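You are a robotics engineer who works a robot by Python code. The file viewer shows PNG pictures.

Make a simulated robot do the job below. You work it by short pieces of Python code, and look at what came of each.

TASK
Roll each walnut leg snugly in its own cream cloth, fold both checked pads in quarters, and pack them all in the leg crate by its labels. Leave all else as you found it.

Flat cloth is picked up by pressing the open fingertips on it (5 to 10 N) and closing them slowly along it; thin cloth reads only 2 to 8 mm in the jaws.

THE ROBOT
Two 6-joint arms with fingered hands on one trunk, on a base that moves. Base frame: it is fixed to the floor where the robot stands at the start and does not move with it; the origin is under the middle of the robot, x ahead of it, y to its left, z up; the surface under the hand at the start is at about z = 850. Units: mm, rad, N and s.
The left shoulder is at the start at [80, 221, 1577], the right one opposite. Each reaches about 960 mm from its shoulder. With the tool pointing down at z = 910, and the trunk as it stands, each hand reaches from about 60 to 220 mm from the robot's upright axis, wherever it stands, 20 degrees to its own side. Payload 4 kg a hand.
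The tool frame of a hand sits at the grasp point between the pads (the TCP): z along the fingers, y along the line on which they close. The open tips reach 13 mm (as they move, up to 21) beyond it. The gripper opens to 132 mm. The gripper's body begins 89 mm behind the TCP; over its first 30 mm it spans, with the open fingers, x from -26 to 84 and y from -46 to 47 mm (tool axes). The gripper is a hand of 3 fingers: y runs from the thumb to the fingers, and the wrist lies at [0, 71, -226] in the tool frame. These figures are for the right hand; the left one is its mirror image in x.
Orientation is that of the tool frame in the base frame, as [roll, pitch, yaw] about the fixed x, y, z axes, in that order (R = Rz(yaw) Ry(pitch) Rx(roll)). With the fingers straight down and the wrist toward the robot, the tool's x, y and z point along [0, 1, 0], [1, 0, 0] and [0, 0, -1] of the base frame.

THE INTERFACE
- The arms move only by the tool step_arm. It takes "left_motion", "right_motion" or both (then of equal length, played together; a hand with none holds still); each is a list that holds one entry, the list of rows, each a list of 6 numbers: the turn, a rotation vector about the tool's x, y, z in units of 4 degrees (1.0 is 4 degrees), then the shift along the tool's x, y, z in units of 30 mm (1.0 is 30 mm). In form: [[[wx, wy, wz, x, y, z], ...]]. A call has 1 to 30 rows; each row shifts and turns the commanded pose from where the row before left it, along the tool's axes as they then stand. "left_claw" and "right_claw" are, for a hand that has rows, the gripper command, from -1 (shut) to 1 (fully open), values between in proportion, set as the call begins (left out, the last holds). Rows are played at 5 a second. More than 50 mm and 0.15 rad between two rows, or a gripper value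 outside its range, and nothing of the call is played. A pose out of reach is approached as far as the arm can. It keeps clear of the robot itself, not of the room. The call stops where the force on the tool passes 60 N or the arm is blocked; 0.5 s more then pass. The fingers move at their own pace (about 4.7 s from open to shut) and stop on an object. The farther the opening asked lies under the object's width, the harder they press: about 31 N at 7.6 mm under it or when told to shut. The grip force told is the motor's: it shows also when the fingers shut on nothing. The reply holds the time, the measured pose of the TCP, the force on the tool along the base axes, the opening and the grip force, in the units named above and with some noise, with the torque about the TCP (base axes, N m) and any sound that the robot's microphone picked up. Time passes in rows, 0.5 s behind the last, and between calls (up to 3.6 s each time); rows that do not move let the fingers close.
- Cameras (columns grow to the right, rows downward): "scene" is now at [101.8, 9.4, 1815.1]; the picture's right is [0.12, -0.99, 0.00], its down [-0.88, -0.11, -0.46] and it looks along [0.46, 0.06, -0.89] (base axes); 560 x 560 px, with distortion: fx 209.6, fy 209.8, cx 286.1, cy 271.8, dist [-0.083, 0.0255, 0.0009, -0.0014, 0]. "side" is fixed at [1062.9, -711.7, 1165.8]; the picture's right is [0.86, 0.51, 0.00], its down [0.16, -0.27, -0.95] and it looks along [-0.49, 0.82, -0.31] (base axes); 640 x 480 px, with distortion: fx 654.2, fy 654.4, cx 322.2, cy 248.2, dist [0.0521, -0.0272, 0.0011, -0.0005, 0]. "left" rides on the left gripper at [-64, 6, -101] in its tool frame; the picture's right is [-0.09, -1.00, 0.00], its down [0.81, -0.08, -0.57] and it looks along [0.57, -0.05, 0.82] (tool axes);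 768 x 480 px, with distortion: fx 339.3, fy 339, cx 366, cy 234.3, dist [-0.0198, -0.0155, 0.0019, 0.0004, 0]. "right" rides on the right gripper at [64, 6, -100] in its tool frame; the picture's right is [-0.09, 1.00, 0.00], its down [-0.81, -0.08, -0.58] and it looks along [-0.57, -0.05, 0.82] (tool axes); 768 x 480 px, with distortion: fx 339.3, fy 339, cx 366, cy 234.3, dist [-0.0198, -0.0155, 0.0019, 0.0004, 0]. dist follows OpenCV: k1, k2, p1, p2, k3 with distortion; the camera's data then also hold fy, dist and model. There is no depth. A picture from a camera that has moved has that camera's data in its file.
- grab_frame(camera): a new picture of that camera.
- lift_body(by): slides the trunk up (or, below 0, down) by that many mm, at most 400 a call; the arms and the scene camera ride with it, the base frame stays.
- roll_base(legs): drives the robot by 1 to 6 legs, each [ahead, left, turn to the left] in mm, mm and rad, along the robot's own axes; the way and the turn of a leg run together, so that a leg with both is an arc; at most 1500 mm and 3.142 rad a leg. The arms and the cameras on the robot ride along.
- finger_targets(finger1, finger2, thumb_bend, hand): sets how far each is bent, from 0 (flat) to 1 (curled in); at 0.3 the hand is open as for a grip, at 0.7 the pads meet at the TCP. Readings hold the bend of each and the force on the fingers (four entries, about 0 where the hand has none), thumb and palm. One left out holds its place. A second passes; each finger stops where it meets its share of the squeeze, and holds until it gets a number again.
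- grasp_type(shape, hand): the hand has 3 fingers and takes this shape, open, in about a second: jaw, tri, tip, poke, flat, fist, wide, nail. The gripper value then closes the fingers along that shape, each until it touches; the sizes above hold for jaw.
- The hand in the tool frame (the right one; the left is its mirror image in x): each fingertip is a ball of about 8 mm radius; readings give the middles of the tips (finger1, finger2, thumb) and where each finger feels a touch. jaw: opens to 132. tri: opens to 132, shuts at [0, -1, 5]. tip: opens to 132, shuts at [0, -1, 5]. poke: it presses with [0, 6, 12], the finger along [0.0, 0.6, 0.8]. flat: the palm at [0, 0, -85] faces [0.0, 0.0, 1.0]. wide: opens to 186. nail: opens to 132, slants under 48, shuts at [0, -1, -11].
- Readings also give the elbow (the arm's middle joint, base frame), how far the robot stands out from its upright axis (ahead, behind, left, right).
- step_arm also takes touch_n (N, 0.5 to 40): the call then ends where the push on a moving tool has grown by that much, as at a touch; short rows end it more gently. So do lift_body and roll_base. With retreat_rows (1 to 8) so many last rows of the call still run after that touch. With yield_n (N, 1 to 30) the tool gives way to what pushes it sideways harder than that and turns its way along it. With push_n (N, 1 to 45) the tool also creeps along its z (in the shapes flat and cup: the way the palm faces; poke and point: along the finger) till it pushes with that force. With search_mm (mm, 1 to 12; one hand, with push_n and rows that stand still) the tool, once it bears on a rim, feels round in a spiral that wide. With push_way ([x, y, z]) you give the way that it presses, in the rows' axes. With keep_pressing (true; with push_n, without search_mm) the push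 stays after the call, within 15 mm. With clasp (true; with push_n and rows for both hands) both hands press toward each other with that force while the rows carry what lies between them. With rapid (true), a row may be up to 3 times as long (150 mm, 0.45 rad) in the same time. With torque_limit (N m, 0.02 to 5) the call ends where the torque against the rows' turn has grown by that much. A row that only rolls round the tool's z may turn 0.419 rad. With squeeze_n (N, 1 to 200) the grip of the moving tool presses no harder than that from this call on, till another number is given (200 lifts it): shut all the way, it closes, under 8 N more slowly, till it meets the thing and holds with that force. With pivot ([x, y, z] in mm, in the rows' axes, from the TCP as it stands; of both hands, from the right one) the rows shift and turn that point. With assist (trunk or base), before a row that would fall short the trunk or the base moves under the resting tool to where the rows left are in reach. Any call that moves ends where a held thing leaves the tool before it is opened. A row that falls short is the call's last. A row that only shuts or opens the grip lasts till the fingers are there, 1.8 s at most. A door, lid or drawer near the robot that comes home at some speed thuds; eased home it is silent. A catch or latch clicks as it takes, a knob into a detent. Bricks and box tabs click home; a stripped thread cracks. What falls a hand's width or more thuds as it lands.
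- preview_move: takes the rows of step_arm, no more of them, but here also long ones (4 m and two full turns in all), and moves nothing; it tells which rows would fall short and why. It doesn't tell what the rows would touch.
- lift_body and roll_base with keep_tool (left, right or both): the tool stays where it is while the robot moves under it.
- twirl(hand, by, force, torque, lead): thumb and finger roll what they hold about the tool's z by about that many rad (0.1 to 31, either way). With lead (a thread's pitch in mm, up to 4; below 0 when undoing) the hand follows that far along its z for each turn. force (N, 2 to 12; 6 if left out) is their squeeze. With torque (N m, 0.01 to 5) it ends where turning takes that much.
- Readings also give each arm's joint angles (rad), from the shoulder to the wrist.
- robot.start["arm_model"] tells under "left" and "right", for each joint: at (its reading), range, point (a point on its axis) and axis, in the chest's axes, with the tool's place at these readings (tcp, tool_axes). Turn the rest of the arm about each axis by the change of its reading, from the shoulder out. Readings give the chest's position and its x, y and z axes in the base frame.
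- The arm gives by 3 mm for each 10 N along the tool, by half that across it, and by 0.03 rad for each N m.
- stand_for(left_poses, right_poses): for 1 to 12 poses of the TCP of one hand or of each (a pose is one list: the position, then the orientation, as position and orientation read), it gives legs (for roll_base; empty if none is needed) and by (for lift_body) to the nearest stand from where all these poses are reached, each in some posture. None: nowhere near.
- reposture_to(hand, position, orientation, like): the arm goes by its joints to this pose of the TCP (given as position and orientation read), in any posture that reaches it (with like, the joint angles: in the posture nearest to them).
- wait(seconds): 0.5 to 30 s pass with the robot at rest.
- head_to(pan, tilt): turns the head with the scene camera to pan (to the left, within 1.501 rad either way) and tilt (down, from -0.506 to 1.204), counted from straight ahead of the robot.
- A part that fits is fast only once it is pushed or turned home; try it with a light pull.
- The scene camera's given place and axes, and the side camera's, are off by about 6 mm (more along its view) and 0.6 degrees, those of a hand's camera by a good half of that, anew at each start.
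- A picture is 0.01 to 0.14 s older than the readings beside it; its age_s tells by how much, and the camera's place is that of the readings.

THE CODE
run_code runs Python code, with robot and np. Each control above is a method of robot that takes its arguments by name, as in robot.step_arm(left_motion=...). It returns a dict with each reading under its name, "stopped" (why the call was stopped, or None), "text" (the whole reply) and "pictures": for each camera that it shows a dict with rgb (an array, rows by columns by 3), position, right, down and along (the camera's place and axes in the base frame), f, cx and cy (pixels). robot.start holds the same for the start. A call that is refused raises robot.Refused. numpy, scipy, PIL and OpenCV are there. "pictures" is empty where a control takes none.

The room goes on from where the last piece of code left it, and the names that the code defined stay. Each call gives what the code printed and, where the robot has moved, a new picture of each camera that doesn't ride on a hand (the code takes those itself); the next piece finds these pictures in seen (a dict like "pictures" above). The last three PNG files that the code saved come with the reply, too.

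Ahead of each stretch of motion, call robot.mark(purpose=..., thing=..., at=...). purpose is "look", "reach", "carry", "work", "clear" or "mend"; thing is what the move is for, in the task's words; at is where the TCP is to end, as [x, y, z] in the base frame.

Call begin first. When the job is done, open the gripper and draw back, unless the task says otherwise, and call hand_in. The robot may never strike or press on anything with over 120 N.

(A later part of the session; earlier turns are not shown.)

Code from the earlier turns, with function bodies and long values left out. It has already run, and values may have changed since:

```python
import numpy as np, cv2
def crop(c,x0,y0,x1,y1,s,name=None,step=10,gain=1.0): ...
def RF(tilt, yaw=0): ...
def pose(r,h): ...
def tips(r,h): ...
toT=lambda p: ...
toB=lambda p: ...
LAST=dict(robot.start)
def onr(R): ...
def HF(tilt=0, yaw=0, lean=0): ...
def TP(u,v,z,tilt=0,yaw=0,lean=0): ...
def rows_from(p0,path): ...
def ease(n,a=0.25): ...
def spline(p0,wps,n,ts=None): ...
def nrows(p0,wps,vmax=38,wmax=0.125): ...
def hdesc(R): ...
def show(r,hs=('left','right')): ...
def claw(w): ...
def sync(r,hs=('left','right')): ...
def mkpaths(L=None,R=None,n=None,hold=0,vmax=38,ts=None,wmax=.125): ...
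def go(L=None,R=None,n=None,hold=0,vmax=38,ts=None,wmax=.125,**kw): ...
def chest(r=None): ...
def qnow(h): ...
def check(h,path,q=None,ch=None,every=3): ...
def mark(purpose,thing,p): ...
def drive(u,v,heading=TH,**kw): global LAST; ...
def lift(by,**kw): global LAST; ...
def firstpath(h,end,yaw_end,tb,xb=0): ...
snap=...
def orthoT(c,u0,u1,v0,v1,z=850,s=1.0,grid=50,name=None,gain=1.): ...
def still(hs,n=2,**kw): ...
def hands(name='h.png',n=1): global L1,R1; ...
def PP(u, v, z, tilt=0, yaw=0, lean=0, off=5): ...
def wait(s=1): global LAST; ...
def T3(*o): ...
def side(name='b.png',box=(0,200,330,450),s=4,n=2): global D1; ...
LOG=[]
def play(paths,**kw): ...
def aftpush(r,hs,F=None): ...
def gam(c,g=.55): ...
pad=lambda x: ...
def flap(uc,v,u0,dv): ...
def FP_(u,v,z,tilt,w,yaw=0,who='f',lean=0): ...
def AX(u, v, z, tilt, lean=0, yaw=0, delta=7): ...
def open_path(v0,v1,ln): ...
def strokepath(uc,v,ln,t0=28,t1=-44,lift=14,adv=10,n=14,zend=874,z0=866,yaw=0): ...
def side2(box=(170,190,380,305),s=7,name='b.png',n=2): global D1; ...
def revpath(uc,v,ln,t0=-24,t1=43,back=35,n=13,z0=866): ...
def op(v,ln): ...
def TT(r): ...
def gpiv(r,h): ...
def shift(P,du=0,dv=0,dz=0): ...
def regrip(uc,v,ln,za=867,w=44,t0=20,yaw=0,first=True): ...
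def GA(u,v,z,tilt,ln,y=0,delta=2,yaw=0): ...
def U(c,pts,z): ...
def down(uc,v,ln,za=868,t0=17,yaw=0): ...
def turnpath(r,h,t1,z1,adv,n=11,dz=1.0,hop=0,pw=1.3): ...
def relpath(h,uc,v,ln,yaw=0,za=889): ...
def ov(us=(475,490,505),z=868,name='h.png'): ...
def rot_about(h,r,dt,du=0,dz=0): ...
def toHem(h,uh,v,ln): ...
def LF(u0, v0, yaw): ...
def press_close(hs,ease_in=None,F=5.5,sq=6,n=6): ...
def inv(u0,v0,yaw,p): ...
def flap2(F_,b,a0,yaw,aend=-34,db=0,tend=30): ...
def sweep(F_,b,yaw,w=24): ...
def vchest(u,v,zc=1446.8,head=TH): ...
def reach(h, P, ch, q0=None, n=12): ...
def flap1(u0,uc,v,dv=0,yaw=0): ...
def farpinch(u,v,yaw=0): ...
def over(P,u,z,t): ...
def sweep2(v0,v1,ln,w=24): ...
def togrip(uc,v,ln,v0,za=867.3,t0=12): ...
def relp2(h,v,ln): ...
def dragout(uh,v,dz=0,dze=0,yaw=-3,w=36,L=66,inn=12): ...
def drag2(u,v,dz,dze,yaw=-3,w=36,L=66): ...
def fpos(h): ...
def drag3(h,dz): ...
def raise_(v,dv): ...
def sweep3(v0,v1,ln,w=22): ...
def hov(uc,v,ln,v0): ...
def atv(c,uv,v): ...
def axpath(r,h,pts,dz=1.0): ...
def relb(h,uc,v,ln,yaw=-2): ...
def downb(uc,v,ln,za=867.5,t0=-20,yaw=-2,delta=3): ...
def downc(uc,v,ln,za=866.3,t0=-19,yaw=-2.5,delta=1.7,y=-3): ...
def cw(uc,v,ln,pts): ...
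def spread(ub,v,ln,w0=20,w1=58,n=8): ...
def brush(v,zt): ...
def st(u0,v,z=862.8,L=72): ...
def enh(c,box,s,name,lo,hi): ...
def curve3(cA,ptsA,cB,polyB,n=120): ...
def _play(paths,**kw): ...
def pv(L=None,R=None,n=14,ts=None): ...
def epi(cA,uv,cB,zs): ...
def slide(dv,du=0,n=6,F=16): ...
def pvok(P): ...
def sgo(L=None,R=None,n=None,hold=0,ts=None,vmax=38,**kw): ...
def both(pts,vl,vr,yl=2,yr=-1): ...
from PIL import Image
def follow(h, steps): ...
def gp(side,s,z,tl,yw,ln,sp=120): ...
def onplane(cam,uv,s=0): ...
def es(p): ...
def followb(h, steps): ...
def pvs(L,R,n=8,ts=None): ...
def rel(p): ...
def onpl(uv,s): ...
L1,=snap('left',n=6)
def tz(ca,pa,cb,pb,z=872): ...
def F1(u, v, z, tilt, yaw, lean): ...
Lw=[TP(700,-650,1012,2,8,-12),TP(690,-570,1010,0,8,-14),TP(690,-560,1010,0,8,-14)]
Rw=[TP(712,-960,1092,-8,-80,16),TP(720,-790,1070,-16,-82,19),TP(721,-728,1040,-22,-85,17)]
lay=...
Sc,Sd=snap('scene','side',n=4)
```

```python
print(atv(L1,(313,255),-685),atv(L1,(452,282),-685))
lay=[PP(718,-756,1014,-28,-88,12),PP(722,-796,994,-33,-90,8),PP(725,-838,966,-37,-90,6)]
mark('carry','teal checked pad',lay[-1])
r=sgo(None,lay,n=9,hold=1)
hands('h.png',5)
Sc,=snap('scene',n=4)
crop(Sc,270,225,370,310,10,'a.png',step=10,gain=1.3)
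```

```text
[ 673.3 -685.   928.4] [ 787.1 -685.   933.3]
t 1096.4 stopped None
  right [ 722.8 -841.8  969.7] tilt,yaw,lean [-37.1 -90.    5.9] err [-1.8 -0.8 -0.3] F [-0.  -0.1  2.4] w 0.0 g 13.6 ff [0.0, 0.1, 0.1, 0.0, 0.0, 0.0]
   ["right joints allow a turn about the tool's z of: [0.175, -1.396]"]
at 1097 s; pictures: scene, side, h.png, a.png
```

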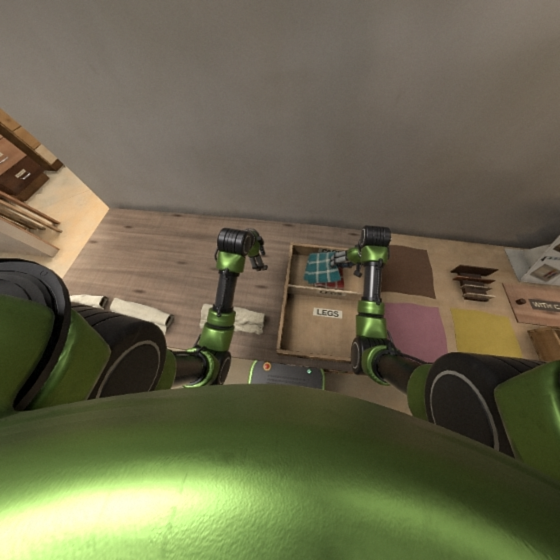

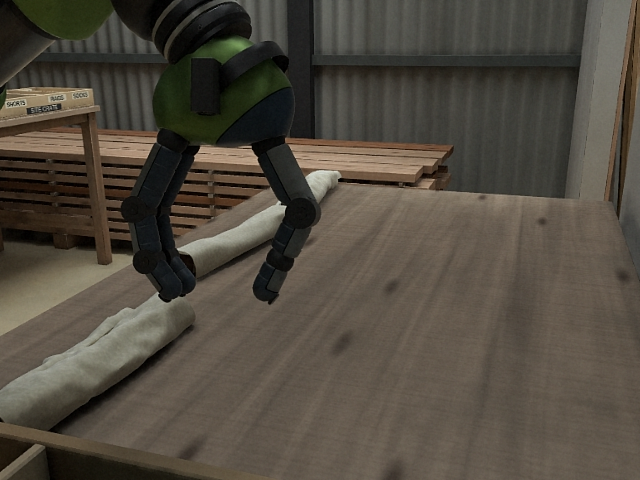

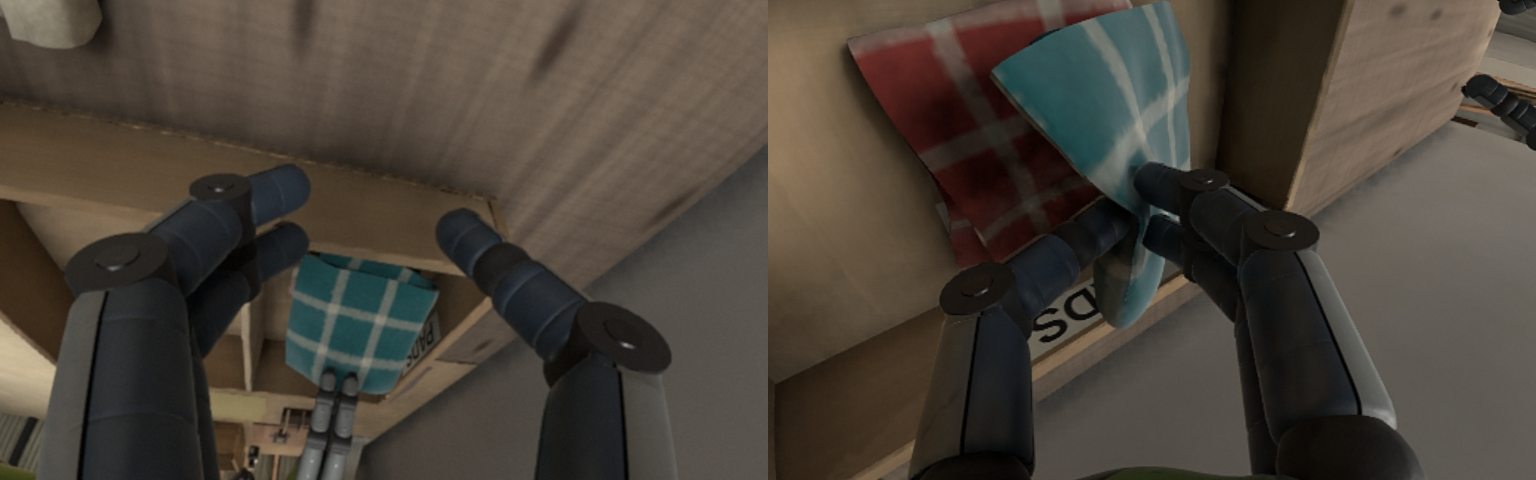

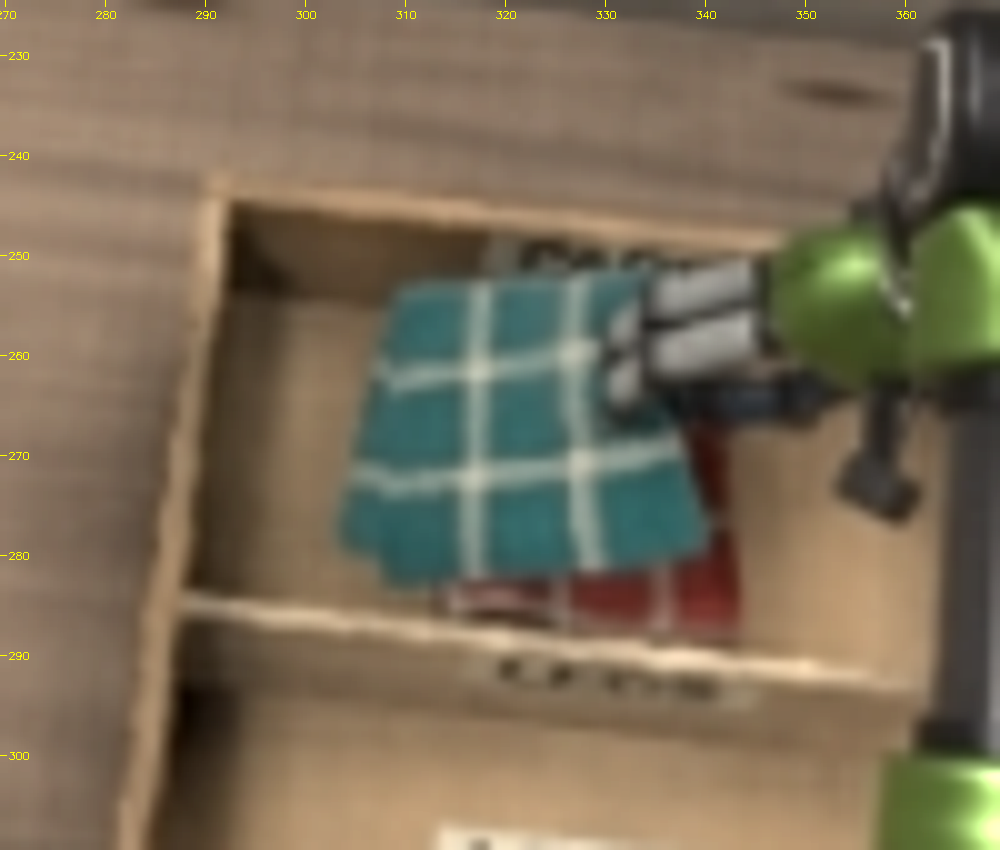

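```python
lay=[PP(727,-875,934,-39,-90,4),PP(728,-900,908,-40,-90,3)]
mark('carry','teal checked pad',lay[-1])
r=sgo(None,lay,n=7,hold=1); TT(r)
hands('h.png',8)
Sc,=snap('scene',n=8)
b=orthoT(Sc,600,860,-1000,-700,900,3.2,20,'o.png',1.3)
crop(gam(L1,.7),270,240,450,400,5.5,'a.png',step=20)
```

```text
t 1098.5 stopped None
  right [ 726.8 -904.3  911.6] tilt,yaw,lean [-40.1 -89.8   3. ] err [-1.  -1.1 -0.2] F [-0.5 -0.1  2.4] w 0.0 g 14.0 ff [0.0, 0.1, 0.1, 0.1, 0.0, 0.1]
   ["right joints allow a turn about the tool's z of: [0.524, -1.222]"]
   tips left [[657.1, -553.4, 1000.6], [659.6, -576.9, 1006.5], [719.0, -556.5, 1005.1]] gap 61.3
   tips right [[714.8, -894.4, 909.7], [739.2, -894.3, 912.2], [727.3, -910.1, 901.8]] gap 18.0
at 1099 s; pictures: scene, side, h.png, o.png, a.png
```

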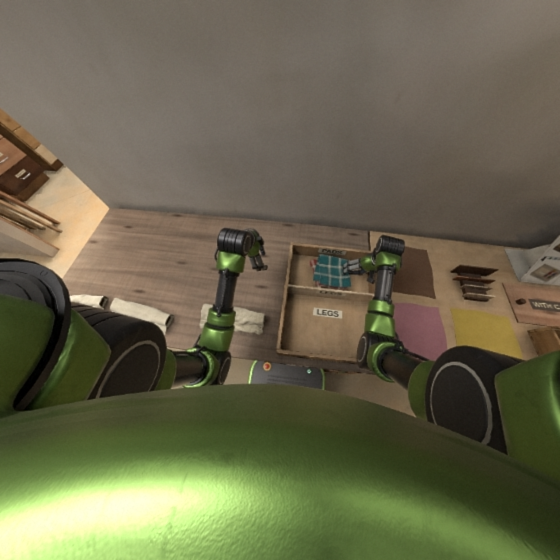

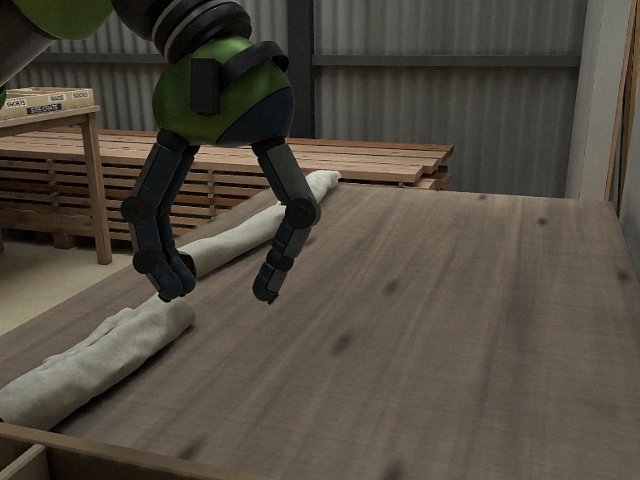

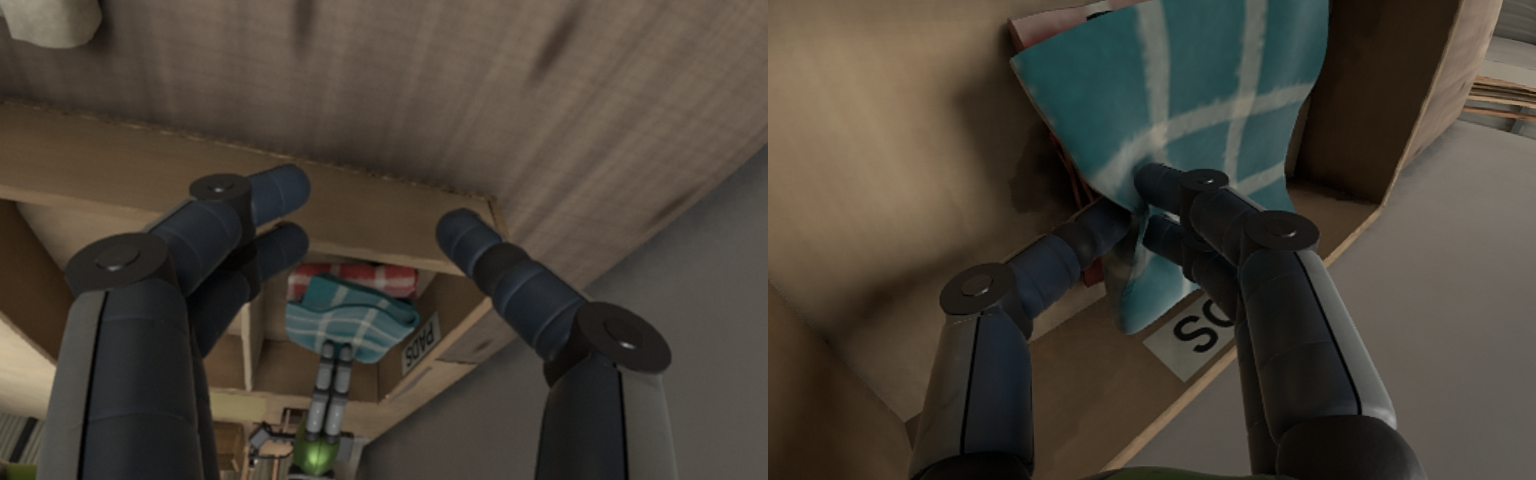

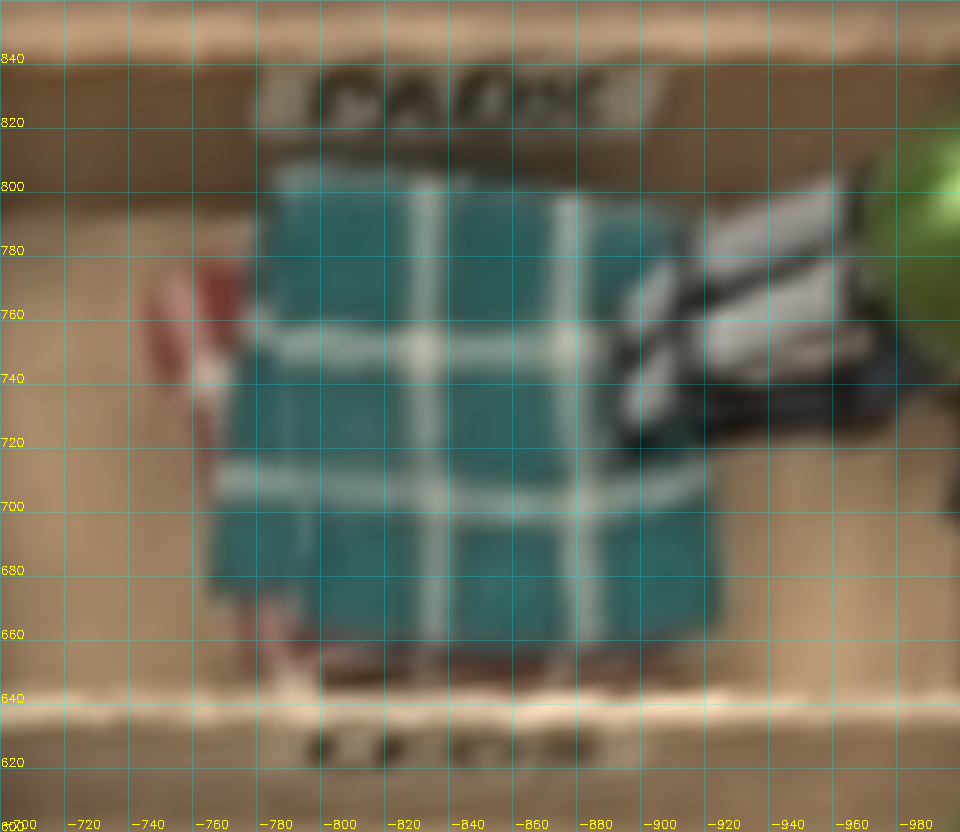

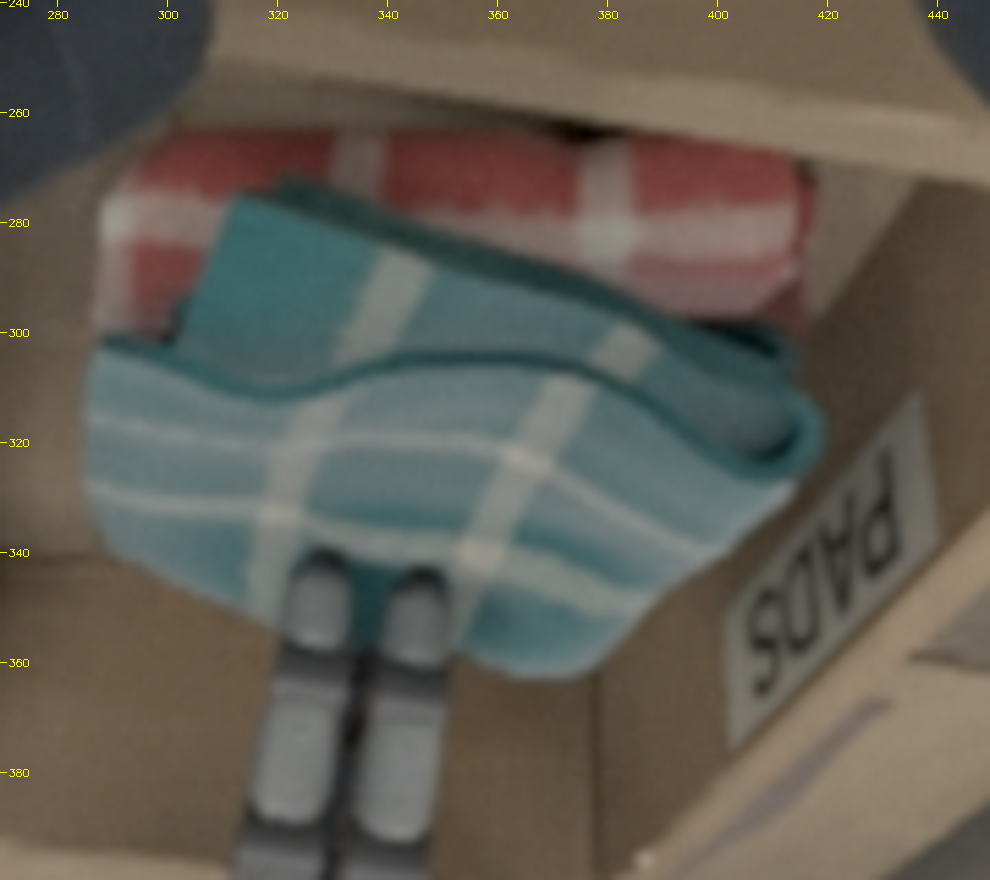

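```python
hands('h.png',3)
```

```text
at 1099 s; pictures: h.png
```

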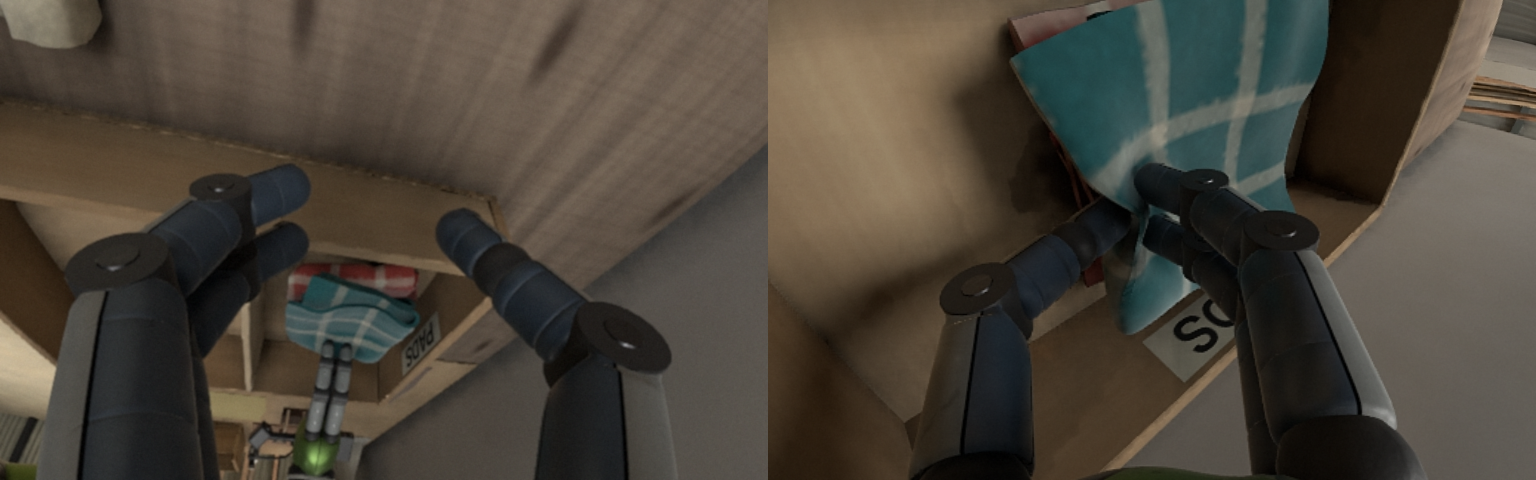

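```python
show(LAST); TT(LAST)
```

```text
t 1098.5 stopped None
  left [ 687.8 -559.7 1008.5] tilt,yaw,lean [  0.2   8.2 -14.1] err [-2.2  0.3 -1.5] F [-0.7 -1.  -0.6] w 43.7 g 0.1 ff [0.0, 0.0, 0.0, 0.1, 0.0, 0.0]
  right [ 726.8 -904.3  911.6] tilt,yaw,lean [-40.1 -89.8   3. ] err [-1.  -1.1 -0.2] F [-0.5 -0.1  2.4] w 0.0 g 14.0 ff [0.0, 0.1, 0.1, 0.1, 0.0, 0.1]
   ["right joints allow a turn about the tool's z of: [0.524, -1.222]"]
   tips left [[657.1, -553.4, 1000.6], [659.6, -576.9, 1006.5], [719.0, -556.5, 1005.1]] gap 61.3
   tips right [[714.8, -894.4, 909.7], [739.2, -894.3, 912.2], [727.3, -910.1, 901.8]] gap 18.0
at 1099 s; pictures: none, as the robot has not moved
```

```python
Rp=[PP(728,-903,906,-40,-90,3),PP(728,-917,913,-35,-90,3),PP(728,-930,940,-26,-90,4)]
mark('clear','teal checked pad',Rp[-1])
r=sgo(R=Rp,n=11,ts=[0,5,8,11],rw=34); show(r,['right']); TT(r)
hands('h.png',3)
```

```text
t 1102.6 stopped None
  right [ 726.8 -933.1  944.2] tilt,yaw,lean [-26.  -89.6   4. ] err [-0.9 -1.  -0.3] F [-0.2 -0.2  1.1] w 35.1 g 0.0 ff [0.1, 0.1, 0.0, 0.1, 0.1, 0.0]
   ["right joints allow a turn about the tool's z of: [0.349, -1.222]"]
t 1102.6 stopped None
  right [ 726.8 -933.1  944.2] tilt,yaw,lean [-26.  -89.6   4. ] err [-0.9 -1.  -0.3] F [-0.2 -0.2  1.1] w 35.1 g 0.0 ff [0.1, 0.1, 0.0, 0.1, 0.1, 0.0]
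   ["right joints allow a turn about the tool's z of: [0.349, -1.222]"]
   tips left [[657.1, -553.3, 1000.6], [659.7, -576.8, 1006.5], [719.1, -556.4, 1005.1]] gap 61.3
   tips right [[713.7, -908.5, 950.1], [738.4, -909.2, 951.1], [729.0, -954.1, 929.3]] gap 50.0
at 1103 s; pictures: scene, side, h.png
```

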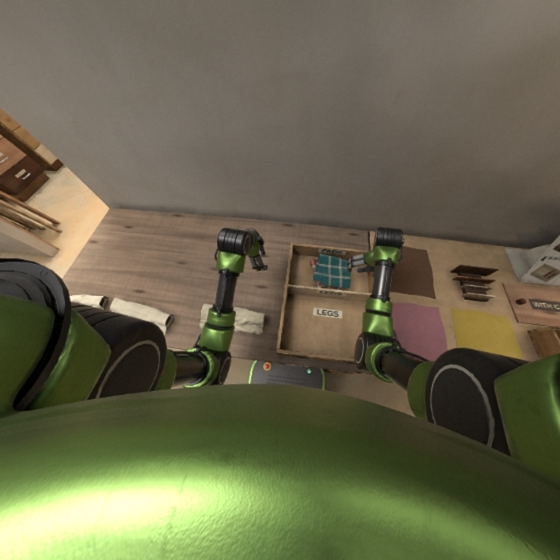

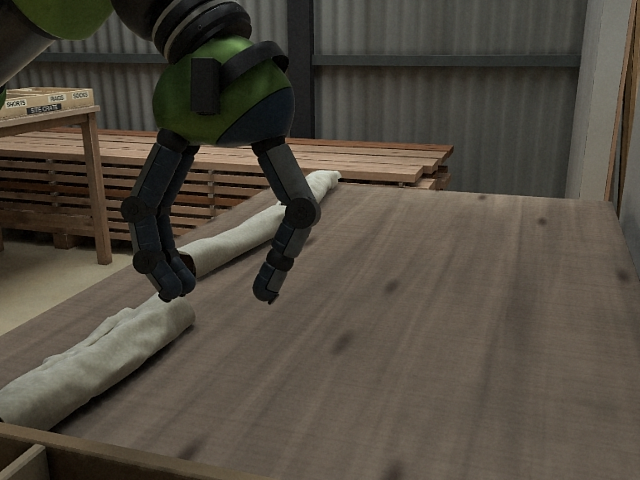

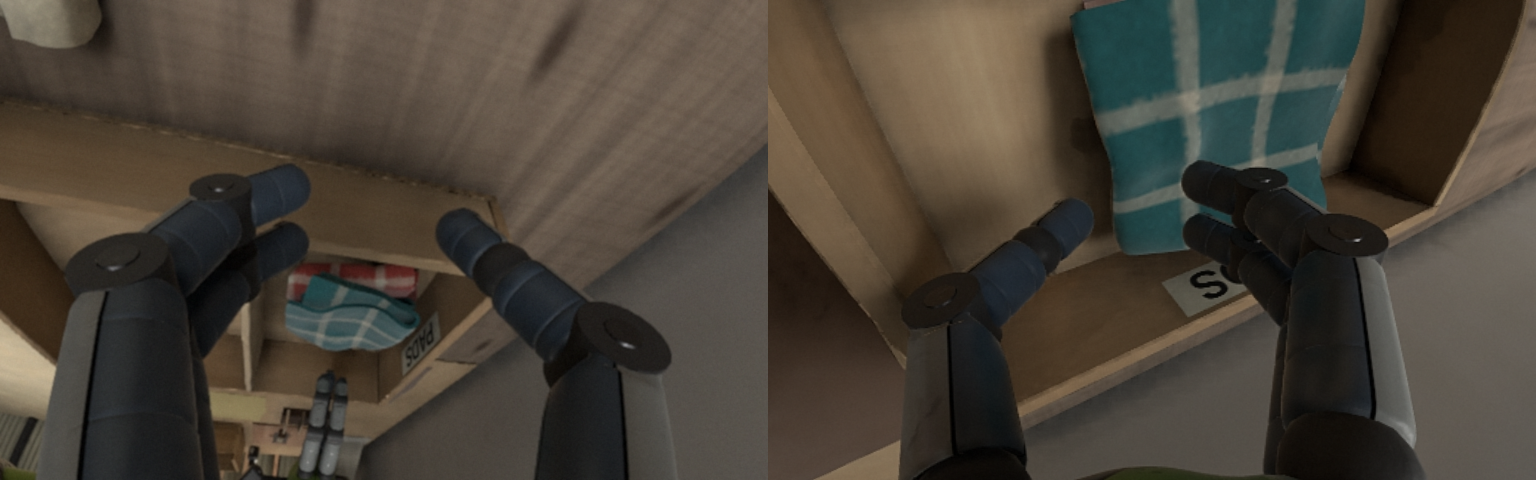

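```python
S1,=snap('scene',n=6)
a=crop(L1,260,240,460,380,5,None,20,1.6); Image.fromarray(a).save('a.png')
crop(S1,190,230,400,380,5,'b.png',20,1.2)
orthoT(S1,340,860,-1060,-280,z=880,s=1.4,grid=50,name='c.png',gain=1.2);
```

```text
at 1103 s; pictures: a.png, b.png, c.png
```

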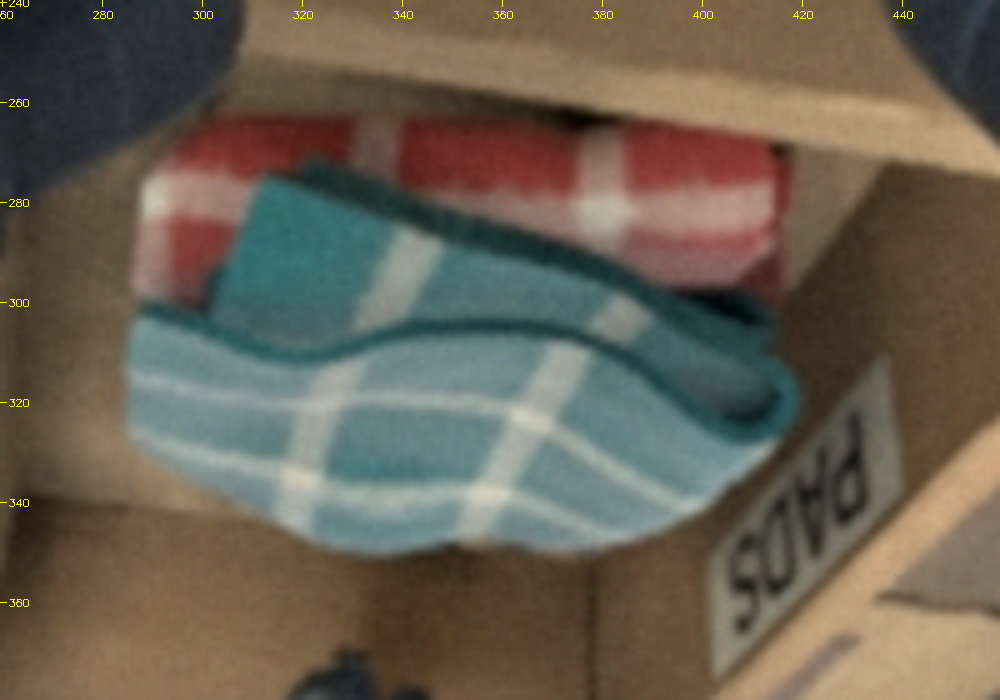

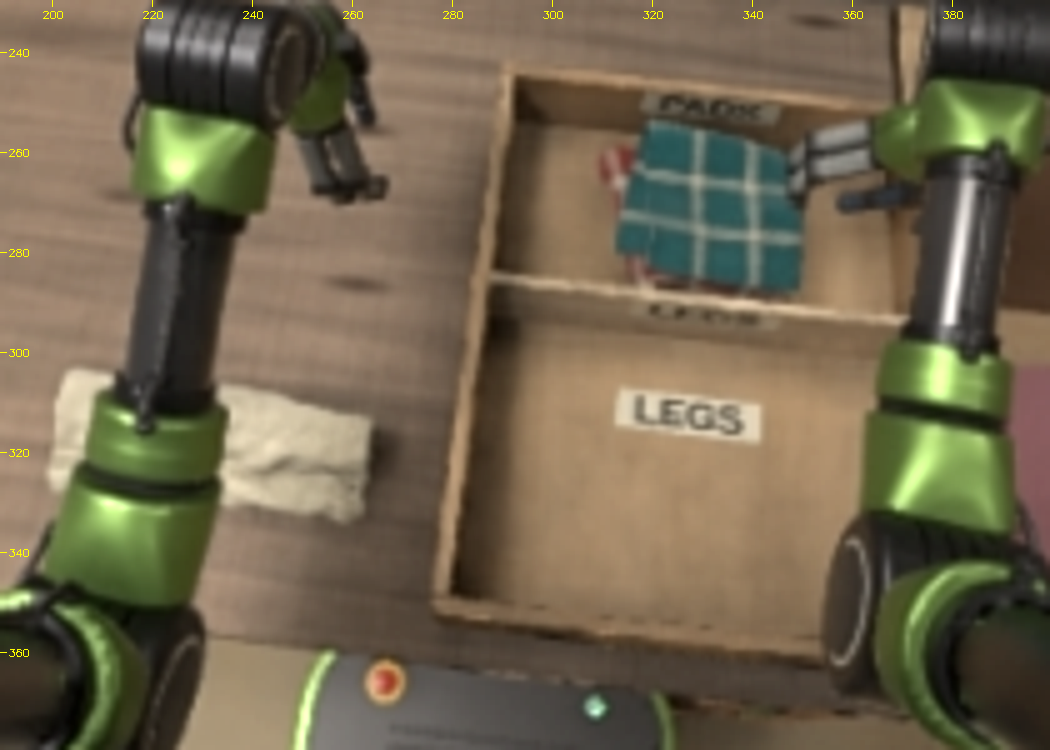

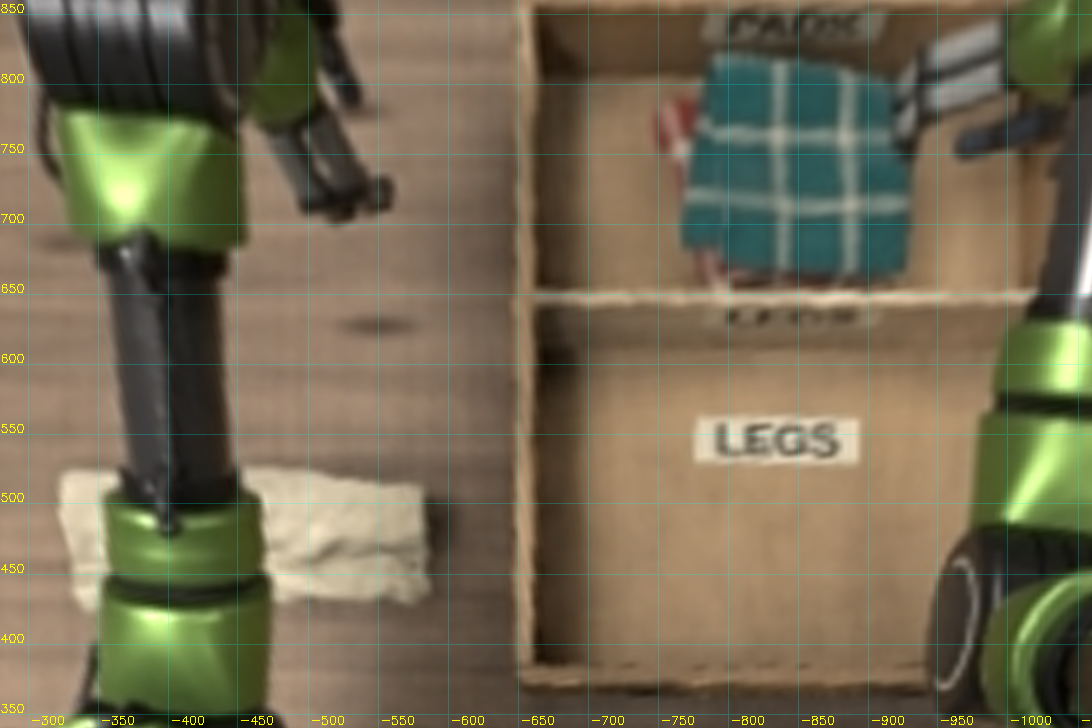

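```python
for i,r in enumerate(LOG):
    try:
        if (r['left_grip_force']>8 and r['left_gripper_width']>15) or (r['right_grip_force']>8 and r['right_gripper_width']>15):
            s='%d t%.0f '%(i,r['clock'])
            for h in('left','right'):
                t=np.array([toT(x) for x in tips(r,h)]); m=((t[0]+t[1])/2+t[2])/2
                gap=(r[h+'_fingertips'][0][1]+r[h+'_fingertips'][1][1])/2-r[h+'_fingertips'][2][1]
                s+=' | %s mid %s tilt %.0f gap %.1f w %.1f g %.0f Fz %.1f'%(h[0],m.round(0).tolist(),hdesc(pose(r,h)[1])[0],gap,r[h+'_gripper_width'],r[h+'_grip_force'],r[h+'_wrist_force'][2])
            print(s)
    except Exception as ex: pass
SD,=snap('side',n=4)
crop(SD,100,110,340,320,4,'a.png',10,2.0);
print([k for k in LAST.keys()])
```

```text
.0, 1023.0] tilt -0 gap 35.4 w 23.9 g 26 Fz -8.1 | r mid [495.0, -447.0, 860.0] tilt 1 gap 5.3 w 0.0 g 5 Fz 29.0
25 t126  | l mid [524.0, -293.0, 865.0] tilt -0 gap 40.0 w 24.2 g 16 Fz 0.4 | r mid [496.0, -447.0, 861.0] tilt 0 gap 6.9 w 0.0 g 5 Fz 9.7
26 t129  | l mid [530.0, -248.0, 870.0] tilt -0 gap 40.0 w 24.2 g 16 Fz -1.4 | r mid [496.0, -447.0, 861.0] tilt 0 gap 6.9 w 0.0 g 5 Fz 10.2
27 t132  | l mid [502.0, -215.0, 885.0] tilt -0 gap 40.0 w 24.2 g 16 Fz -1.2 | r mid [496.0, -447.0, 861.0] tilt 0 gap 6.9 w 0.0 g 5 Fz 10.1
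28 t133  | l mid [502.0, -216.0, 885.0] tilt -0 gap 40.0 w 24.2 g 16 Fz -1.2 | r mid [438.0, -522.0, 938.0] tilt 0 gap 51.0 w 32.2 g 0 Fz 0.3
29 t138  | l mid [527.0, -59.0, 871.0] tilt -0 gap 40.0 w 24.2 g 16 Fz -1.2 | r mid [437.0, -213.0, 938.0] tilt 0 gap 51.0 w 32.2 g 0 Fz 0.1
30 t139  | l mid [526.0, -69.0, 866.0] tilt 0 gap 40.0 w 24.2 g 16 Fz -1.7 | r mid [437.0, -213.0, 938.0] tilt 0 gap 51.0 w 32.2 g 0 Fz 0.1
42 t169  | l mid [513.0, 5.0, 873.0] tilt -24 gap 42.8 w 22.9 g 8 Fz 3.7 | r mid [513.0, -109.0, 873.0] tilt -24 gap 43.8 w 22.4 g 9 Fz 3.1
46 t180  | l mid [494.0, 3.0, 866.0] tilt 13 gap 43.3 w 23.9 g 12 Fz -0.4 | r mid [492.0, -109.0, 869.0] tilt 13 gap 45.1 w 24.7 g 12 Fz 2.1
47 t183  | l mid [507.0, 3.0, 877.0] tilt -39 gap 42.4 w 23.9 g 12 Fz -0.9 | r mid [505.0, -109.0, 878.0] tilt -39 gap 42.5 w 24.4 g 12 Fz 1.6
50 t191  | l mid [496.0, 4.0, 875.0] tilt 20 gap 41.2 w 24.7 g 12 Fz 0.9 | r mid [491.0, -110.0, 875.0] tilt 20 gap 42.5 w 23.9 g 12 Fz 3.3
52 t196  | l mid [499.0, 4.0, 871.0] tilt 17 gap 45.4 w 27.3 g 12 Fz 1.8 | r mid [492.0, -108.0, 872.0] tilt 17 gap 42.9 w 26.5 g 12 Fz 4.0
53 t199  | l mid [517.0, 3.0, 879.0] tilt -43 gap 41.5 w 25.7 g 12 Fz 4.2 | r mid [510.0, -108.0, 879.0] tilt -43 gap 41.3 w 25.5 g 12 Fz 3.2
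56 t206  | l mid [519.0, 1.0, 869.0] tilt 17 gap 44.5 w 24.7 g 12 Fz -0.7 | r mid [511.0, -111.0, 871.0] tilt 17 gap 45.1 w 25.7 g 12 Fz 1.0
57 t209  | l mid [497.0, 2.0, 877.0] tilt -45 gap 40.7 w 23.4 g 12 Fz 1.6 | r mid [489.0, -111.0, 878.0] tilt -45 gap 44.6 w 26.5 g 12 Fz -1.3
60 t216  | l mid [492.0, -1.0, 868.0] tilt -15 gap 45.8 w 27.3 g 12 Fz 0.7 | r mid [478.0, -113.0, 869.0] tilt -15 gap 45.8 w 25.2 g 12 Fz 2.0
61 t219  | l mid [457.0, -0.0, 876.0] tilt 44 gap 44.0 w 27.0 g 12 Fz -2.3 | r mid [443.0, -113.0, 878.0] tilt 44 gap 44.2 w 25.2 g 12 Fz 0.2
62 t220  | l mid [457.0, -1.0, 875.0] tilt 43 gap 43.9 w 27.3 g 5 Fz 0.8 | r mid [441.0, -113.0, 875.0] tilt 43 gap 44.2 w 25.2 g 12 Fz 6.9
72 t249  | l mid [454.0, 139.0, 959.0] tilt 0 gap 53.6 w 35.6 g 0 Fz 0.3 | r mid [866.0, -102.0, 867.0] tilt 7 gap 42.0 w 26.3 g 15 Fz 1.0
73 t252  | l mid [454.0, 139.0, 959.0] tilt 0 gap 53.6 w 35.6 g 0 Fz -0.1 | r mid [536.0, -9.0, 925.0] tilt 7 gap 42.0 w 26.0 g 15 Fz 0.1
74 t256  | l mid [416.0, 398.0, 959.0] tilt 0 gap 53.6 w 35.6 g 0 Fz -0.1 | r mid [496.0, 250.0, 868.0] tilt 7 gap 41.8 w 26.0 g 14 Fz -0.3
78 t266  | l mid [496.0, 302.0, 867.0] tilt 0 gap 42.4 w 27.3 g 14 Fz -0.3 | r mid [410.0, 167.0, 881.0] tilt 0 gap 56.2 w 39.8 g 0 Fz 0.8
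79 t268  | l mid [495.0, 253.0, 868.0] tilt 0 gap 42.4 w 27.3 g 14 Fz -1.2 | r mid [410.0, 167.0, 880.0] tilt 0 gap 56.2 w 39.8 g 0 Fz 0.8
93 t302  | l mid [497.0, 323.0, 869.0] tilt 12 gap 44.8 w 25.5 g 11 Fz -0.5 | r mid [495.0, 212.0, 870.0] tilt 12 gap 46.0 w 27.3 g 12 Fz 2.9
94 t305  | l mid [526.0, 323.0, 875.0] tilt -48 gap 44.7 w 25.2 g 12 Fz 1.1 | r mid [524.0, 212.0, 876.0] tilt -48 gap 45.8 w 27.6 g 13 Fz -1.1
114 t357  | l mid [526.0, 331.0, 869.0] tilt -10 gap 44.3 w 25.5 g 12 Fz 1.0 | r mid [521.0, 220.0, 869.0] tilt -10 gap 46.7 w 26.5 g 12 Fz 1.2
115 t360  | l mid [551.0, 330.0, 976.0] tilt 25 gap 43.8 w 25.5 g 13 Fz -2.3 | r mid [546.0, 220.0, 977.0] tilt 25 gap 45.7 w 26.5 g 13 Fz -0.2
116 t366  | l mid [458.0, 330.0, 879.0] tilt 46 gap 44.2 w 25.5 g 13 Fz -2.9 | r mid [454.0, 220.0, 880.0] tilt 46 gap 46.0 w 26.8 g 13 Fz 0.6
117 t366  | l mid [455.0, 330.0, 876.0] tilt 44 gap 44.2 w 25.5 g 13 Fz -2.7 | r mid [451.0, 220.0, 876.0] tilt 44 gap 46.0 w 26.8 g 13 Fz 3.4
120 t374  | l mid [469.0, 330.0, 869.0] tilt -20 gap 44.6 w 22.6 g 12 Fz 0.6 | r mid [464.0, 220.0, 869.0] tilt -20 gap 44.8 w 25.0 g 12 Fz 0.7
124 t388  | l mid [455.0, 330.0, 868.0] tilt -19 gap 44.7 w 24.7 g 13 Fz 1.6 | r mid [449.0, 221.0, 869.0] tilt -19 gap 45.5 w 27.0 g 13 Fz 1.4
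125 t391  | l mid [430.0, 330.0, 876.0] tilt 43 gap 43.4 w 24.4 g 13 Fz 0.6 | r mid [425.0, 221.0, 877.0] tilt 43 gap 43.5 w 27.0 g 13 Fz 6.3
177 t552  | l mid [738.0, -230.0, 865.0] tilt 3 gap 42.4 w 26.5 g 14 Fz 0.1 | r mid [420.0, -580.0, 949.0] tilt 0 gap 50.6 w 33.3 g 0 Fz 0.8
178 t557  | l mid [528.0, -485.0, 869.0] tilt 3 gap 42.4 w 27.0 g 14 Fz -1.1 | r mid [420.0, -580.0, 949.0] tilt 0 gap 50.6 w 33.3 g 0 Fz 0.4
179 t558  | l mid [529.0, -485.0, 866.0] tilt 3 gap 42.4 w 27.0 g 14 Fz -1.1 | r mid [420.0, -580.0, 949.0] tilt 0 gap 50.6 w 33.3 g 0 Fz 0.4
221 t670  | l mid [496.0, -320.0, 868.0] tilt -1 gap 40.3 w 19.8 g 10 Fz 5.0 | r mid [482.0, -620.0, 907.0] tilt 0 gap 8.2 w 0.0 g 28 Fz 0.0
222 t672  | l mid [496.0, -319.0, 868.0] tilt -1 gap 40.3 w 20.0 g 20 Fz 2.3 | r mid [482.0, -620.0, 907.0] tilt 0 gap 8.2 w 0.0 g 28 Fz 0.1
223 t674  | l mid [500.0, -287.0, 868.0] tilt -1 gap 40.0 w 20.5 g 23 Fz 2.9 | r mid [483.0, -617.0, 906.0] tilt 0 gap 7.0 w 0.0 g 27 Fz -0.8
224 t676  | l mid [505.0, -266.0, 868.0] tilt -1 gap 40.4 w 20.5 g 25 Fz 3.4 | r mid [483.0, -614.0, 906.0] tilt 0 gap 7.2 w 0.0 g 28 Fz -1.9
225 t678  | l mid [509.0, -248.0, 869.0] tilt -1 gap 40.2 w 20.8 g 24 Fz 3.1 | r mid [483.0, -612.0, 906.0] tilt 0 gap 7.2 w 0.0 g 27 Fz -1.9
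226 t680  | l mid [511.0, -225.0, 867.0] tilt -1 gap 39.8 w 20.8 g 24 Fz 1.8 | r mid [482.0, -620.0, 907.0] tilt 0 gap 5.5 w 0.0 g 28 Fz 0.5
227 t684  | l mid [624.0, -141.0, 875.0] tilt 0 gap 39.8 w 20.3 g 24 Fz -0.4 | r mid [482.0, -620.0, 908.0] tilt 0 gap 5.5 w 0.0 g 29 Fz 0.5
228 t686  | l mid [652.0, -116.0, 869.0] tilt 7 gap 39.8 w 20.3 g 24 Fz 3.0 | r mid [481.0, -620.0, 908.0] tilt 0 gap 5.5 w 0.0 g 28 Fz 0.8
243 t734  | l mid [665.0, -196.0, 866.0] tilt 5 gap 40.9 w 26.0 g 14 Fz 0.2 | r mid [397.0, -562.0, 880.0] tilt 22 gap 10.1 w 0.0 g 14 Fz 1.0
244 t737  | l mid [493.0, -465.0, 881.0] tilt 5 gap 41.0 w 24.7 g 14 Fz -1.8 | r mid [396.0, -563.0, 880.0] tilt 22 gap 10.1 w 0.0 g 14 Fz 1.2
245 t739  | l mid [493.0, -465.0, 867.0] tilt 5 gap 41.0 w 25.5 g 14 Fz -1.8 | r mid [396.0, -563.0, 880.0] tilt 22 gap 10.1 w 0.0 g 14 Fz 0.9
267 t796  | l mid [473.0, -447.0, 868.0] tilt -1 gap 43.5 w 27.3 g 14 Fz -0.2 | r mid [440.0, -580.0, 918.0] tilt 0 gap 43.1 w 26.5 g 0 Fz 0.9
268 t798  | l mid [494.0, -453.0, 869.0] tilt -1 gap 42.0 w 27.0 g 14 Fz -1.1 | r mid [440.0, -579.0, 919.0] tilt 0 gap 43.1 w 26.5 g 0 Fz 1.4
269 t800  | l mid [519.0, -451.0, 882.0] tilt -1 gap 41.8 w 27.0 g 14 Fz -1.1 | r mid [443.0, -557.0, 868.0] tilt -3 gap 28.3 w 10.4 g 0 Fz 1.4
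270 t801  | l mid [519.0, -451.0, 882.0] tilt -1 gap 41.8 w 26.8 g 14 Fz -1.4 | r mid [440.0, -557.0, 861.0] tilt -4 gap 28.3 w 10.4 g 0 Fz 0.7
271 t803  | l mid [519.0, -451.0, 882.0] tilt -1 gap 41.8 w 26.8 g 14 Fz -1.3 | r mid [440.0, -556.0, 861.0] tilt -4 gap 9.9 w 0.0 g 10 Fz 1.4
272 t805  | l mid [493.0, -453.0, 869.0] tilt -1 gap 41.8 w 26.8 g 14 Fz -1.1 | r mid [419.0, -555.0, 881.0] tilt 8 gap 9.9 w 0.0 g 10 Fz 0.5
['stopped', 'text', 'clock', 'left_position', 'left_orientation', 'left_wrist_force', 'left_ft_torque', 'left_gripper_width', 'left_grip_force', 'left_shape', 'left_bend', 'left_finger forces', 'left_fingertips', 'left_joint angles', 'left_elbow', 'right_position', 'right_orientation', 'right_wrist_force', 'right_ft_torque', 'right_gripper_width', 'right_grip_force', 'right_shape', 'right_bend', 'right_finger forces', 'right_fingertips', 'right_joint angles', 'right_elbow', "right joints allow a turn about the tool's z of", 'trunk travel left (down, up)', 'robot x, y, heading', 'stands out', 'chest position', 'chest axes', 'head pan, tilt', 'pictures']
at 1103 s; pictures: a.png
```

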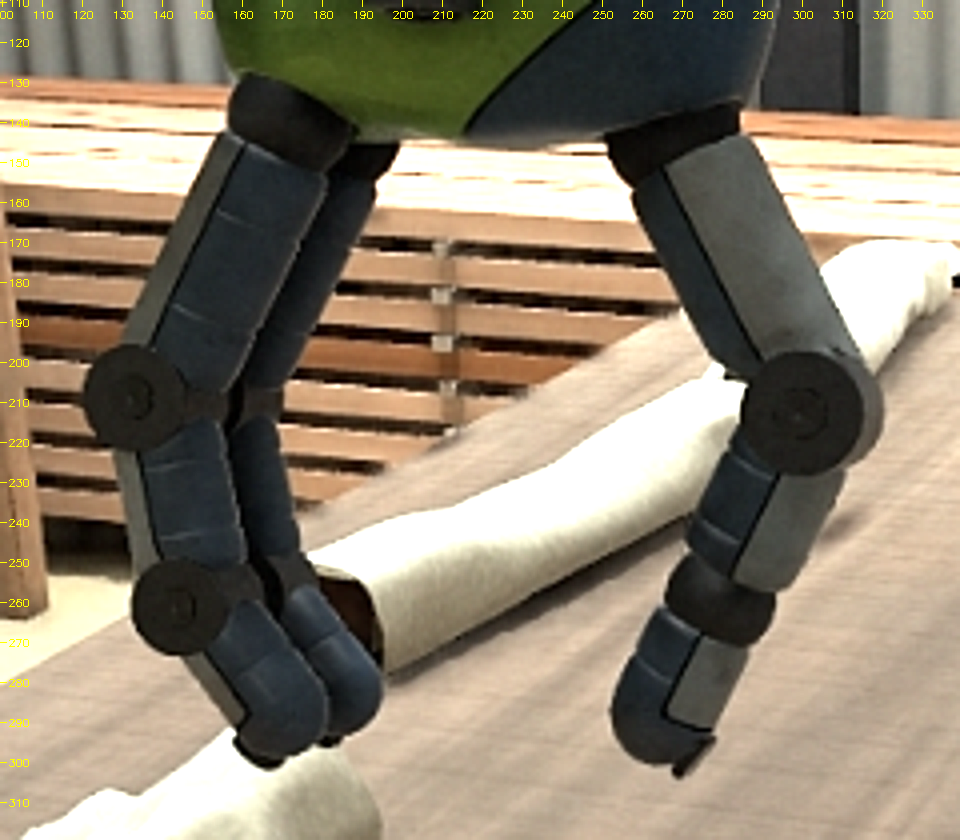

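```python
Rp=[TP(715,-925,1005,-14,-76,4),TP(640,-855,1010,-8,-36,5),TP(571,-800,992,-5,-2,6)]
Lp=[TP(670,-570,1008,-1,7,-13),TP(620,-595,1000,-3,4,-9),TP(571,-625,992,-5,-1,-6)]
print(pvs(Lp,Rp,18,[0,5,11,18]))
print(LAST['chest position'],LAST['stands out'],LAST['trunk travel left (down, up)'])
```

```text
every row is in reach
[345.5, -642.0, 1469.6] [570.0, 290.0, 300.0, 330.0] [-722.0, 118.0]
at 1103 s; pictures: scene, side
```

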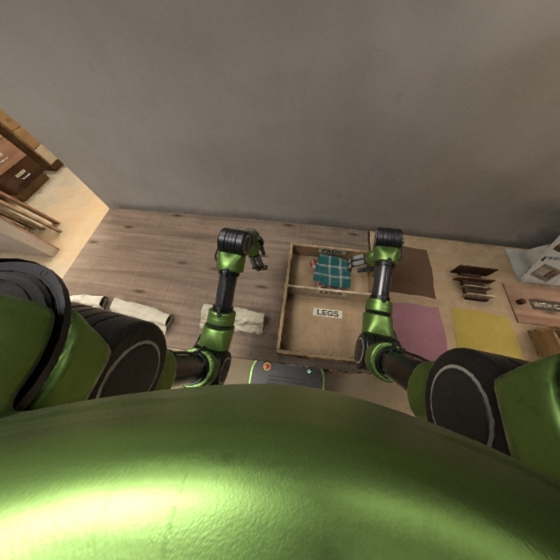

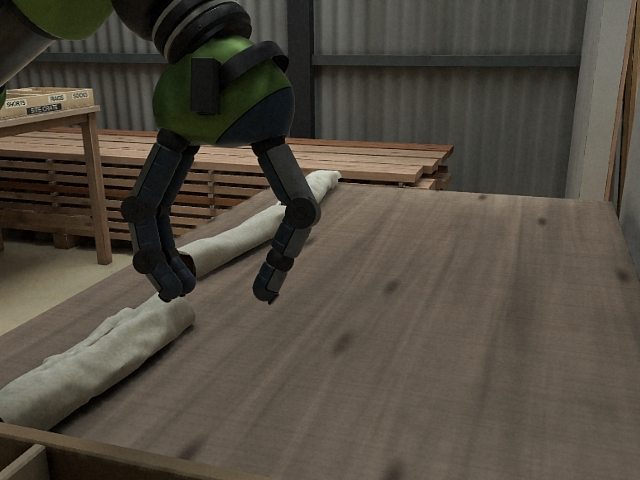

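```python
mark('reach','rolled walnut leg',TP(500,-547,992))
r=sgo(Lp,Rp,n=18,ts=[0,5,11,18],lw=52,rw=52); show(r)
if not r['stopped']:
    r=drive(122,-452)
hands('h.png',4)
```

```text
t 1106.7 stopped None
  left [ 568.9 -625.1  990.4] tilt,yaw,lean [-4.8 -0.8 -6.3] err [-2.1 -0.1 -1.6] F [ 0.7  0.2 -0.2] w 51.5 g 0.0 ff [0.1, 0.1, 0.1, 0.0, 0.0, 0.0]
  right [ 569.8 -800.3  992.2] tilt,yaw,lean [-4.9 -1.8  5.9] err [-1.2 -0.3  0.2] F [ 0.2 -1.   0.8] w 51.7 g 0.1 ff [0.0, 0.0, 0.1, 0.0, 0.0, 0.0]
   ["left joints allow a turn about the tool's z of: [0.175, -0.873]", "right joints allow a turn about the tool's z of: [0.873, -0.175]"]
t 1106.7 stopped None
  left [ 568.9 -625.1  990.4] tilt,yaw,lean [-4.8 -0.8 -6.3] err [-2.1 -0.1 -1.6] F [ 0.7  0.2 -0.2] w 51.5 g 0.0 ff [0.1, 0.1, 0.1, 0.0, 0.0, 0.0]
  right [ 569.8 -800.3  992.2] tilt,yaw,lean [-4.9 -1.8  5.9] err [-1.2 -0.3  0.2] F [ 0.2 -1.   0.8] w 51.7 g 0.1 ff [0.0, 0.0, 0.1, 0.0, 0.0, 0.0]
   ["left joints allow a turn about the tool's z of: [0.175, -0.873]", "right joints allow a turn about the tool's z of: [0.873, -0.175]"]
base [ 121.28 -450.48] 0.22
t 1109.1 stopped None
  left [ 500.7 -372.8  990.8] tilt,yaw,lean [-4.9 -0.9 -6.3] err [0. 0. 0.] F [ 0.5 -1.  -0.1] w 51.5 g 0.0 ff [0.0, 0.0, 0.0, 0.0, 0.1, 0.0]
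  right [ 501.2 -548.2  992.6] tilt,yaw,lean [-5. -2.  6.] err [0. 0. 0.] F [-0.  -0.2  0.2] w 51.7 g 0.0 ff [0.1, 0.0, 0.1, 0.1, 0.0, 0.1]
at 1109 s; pictures: scene, side, h.png
```

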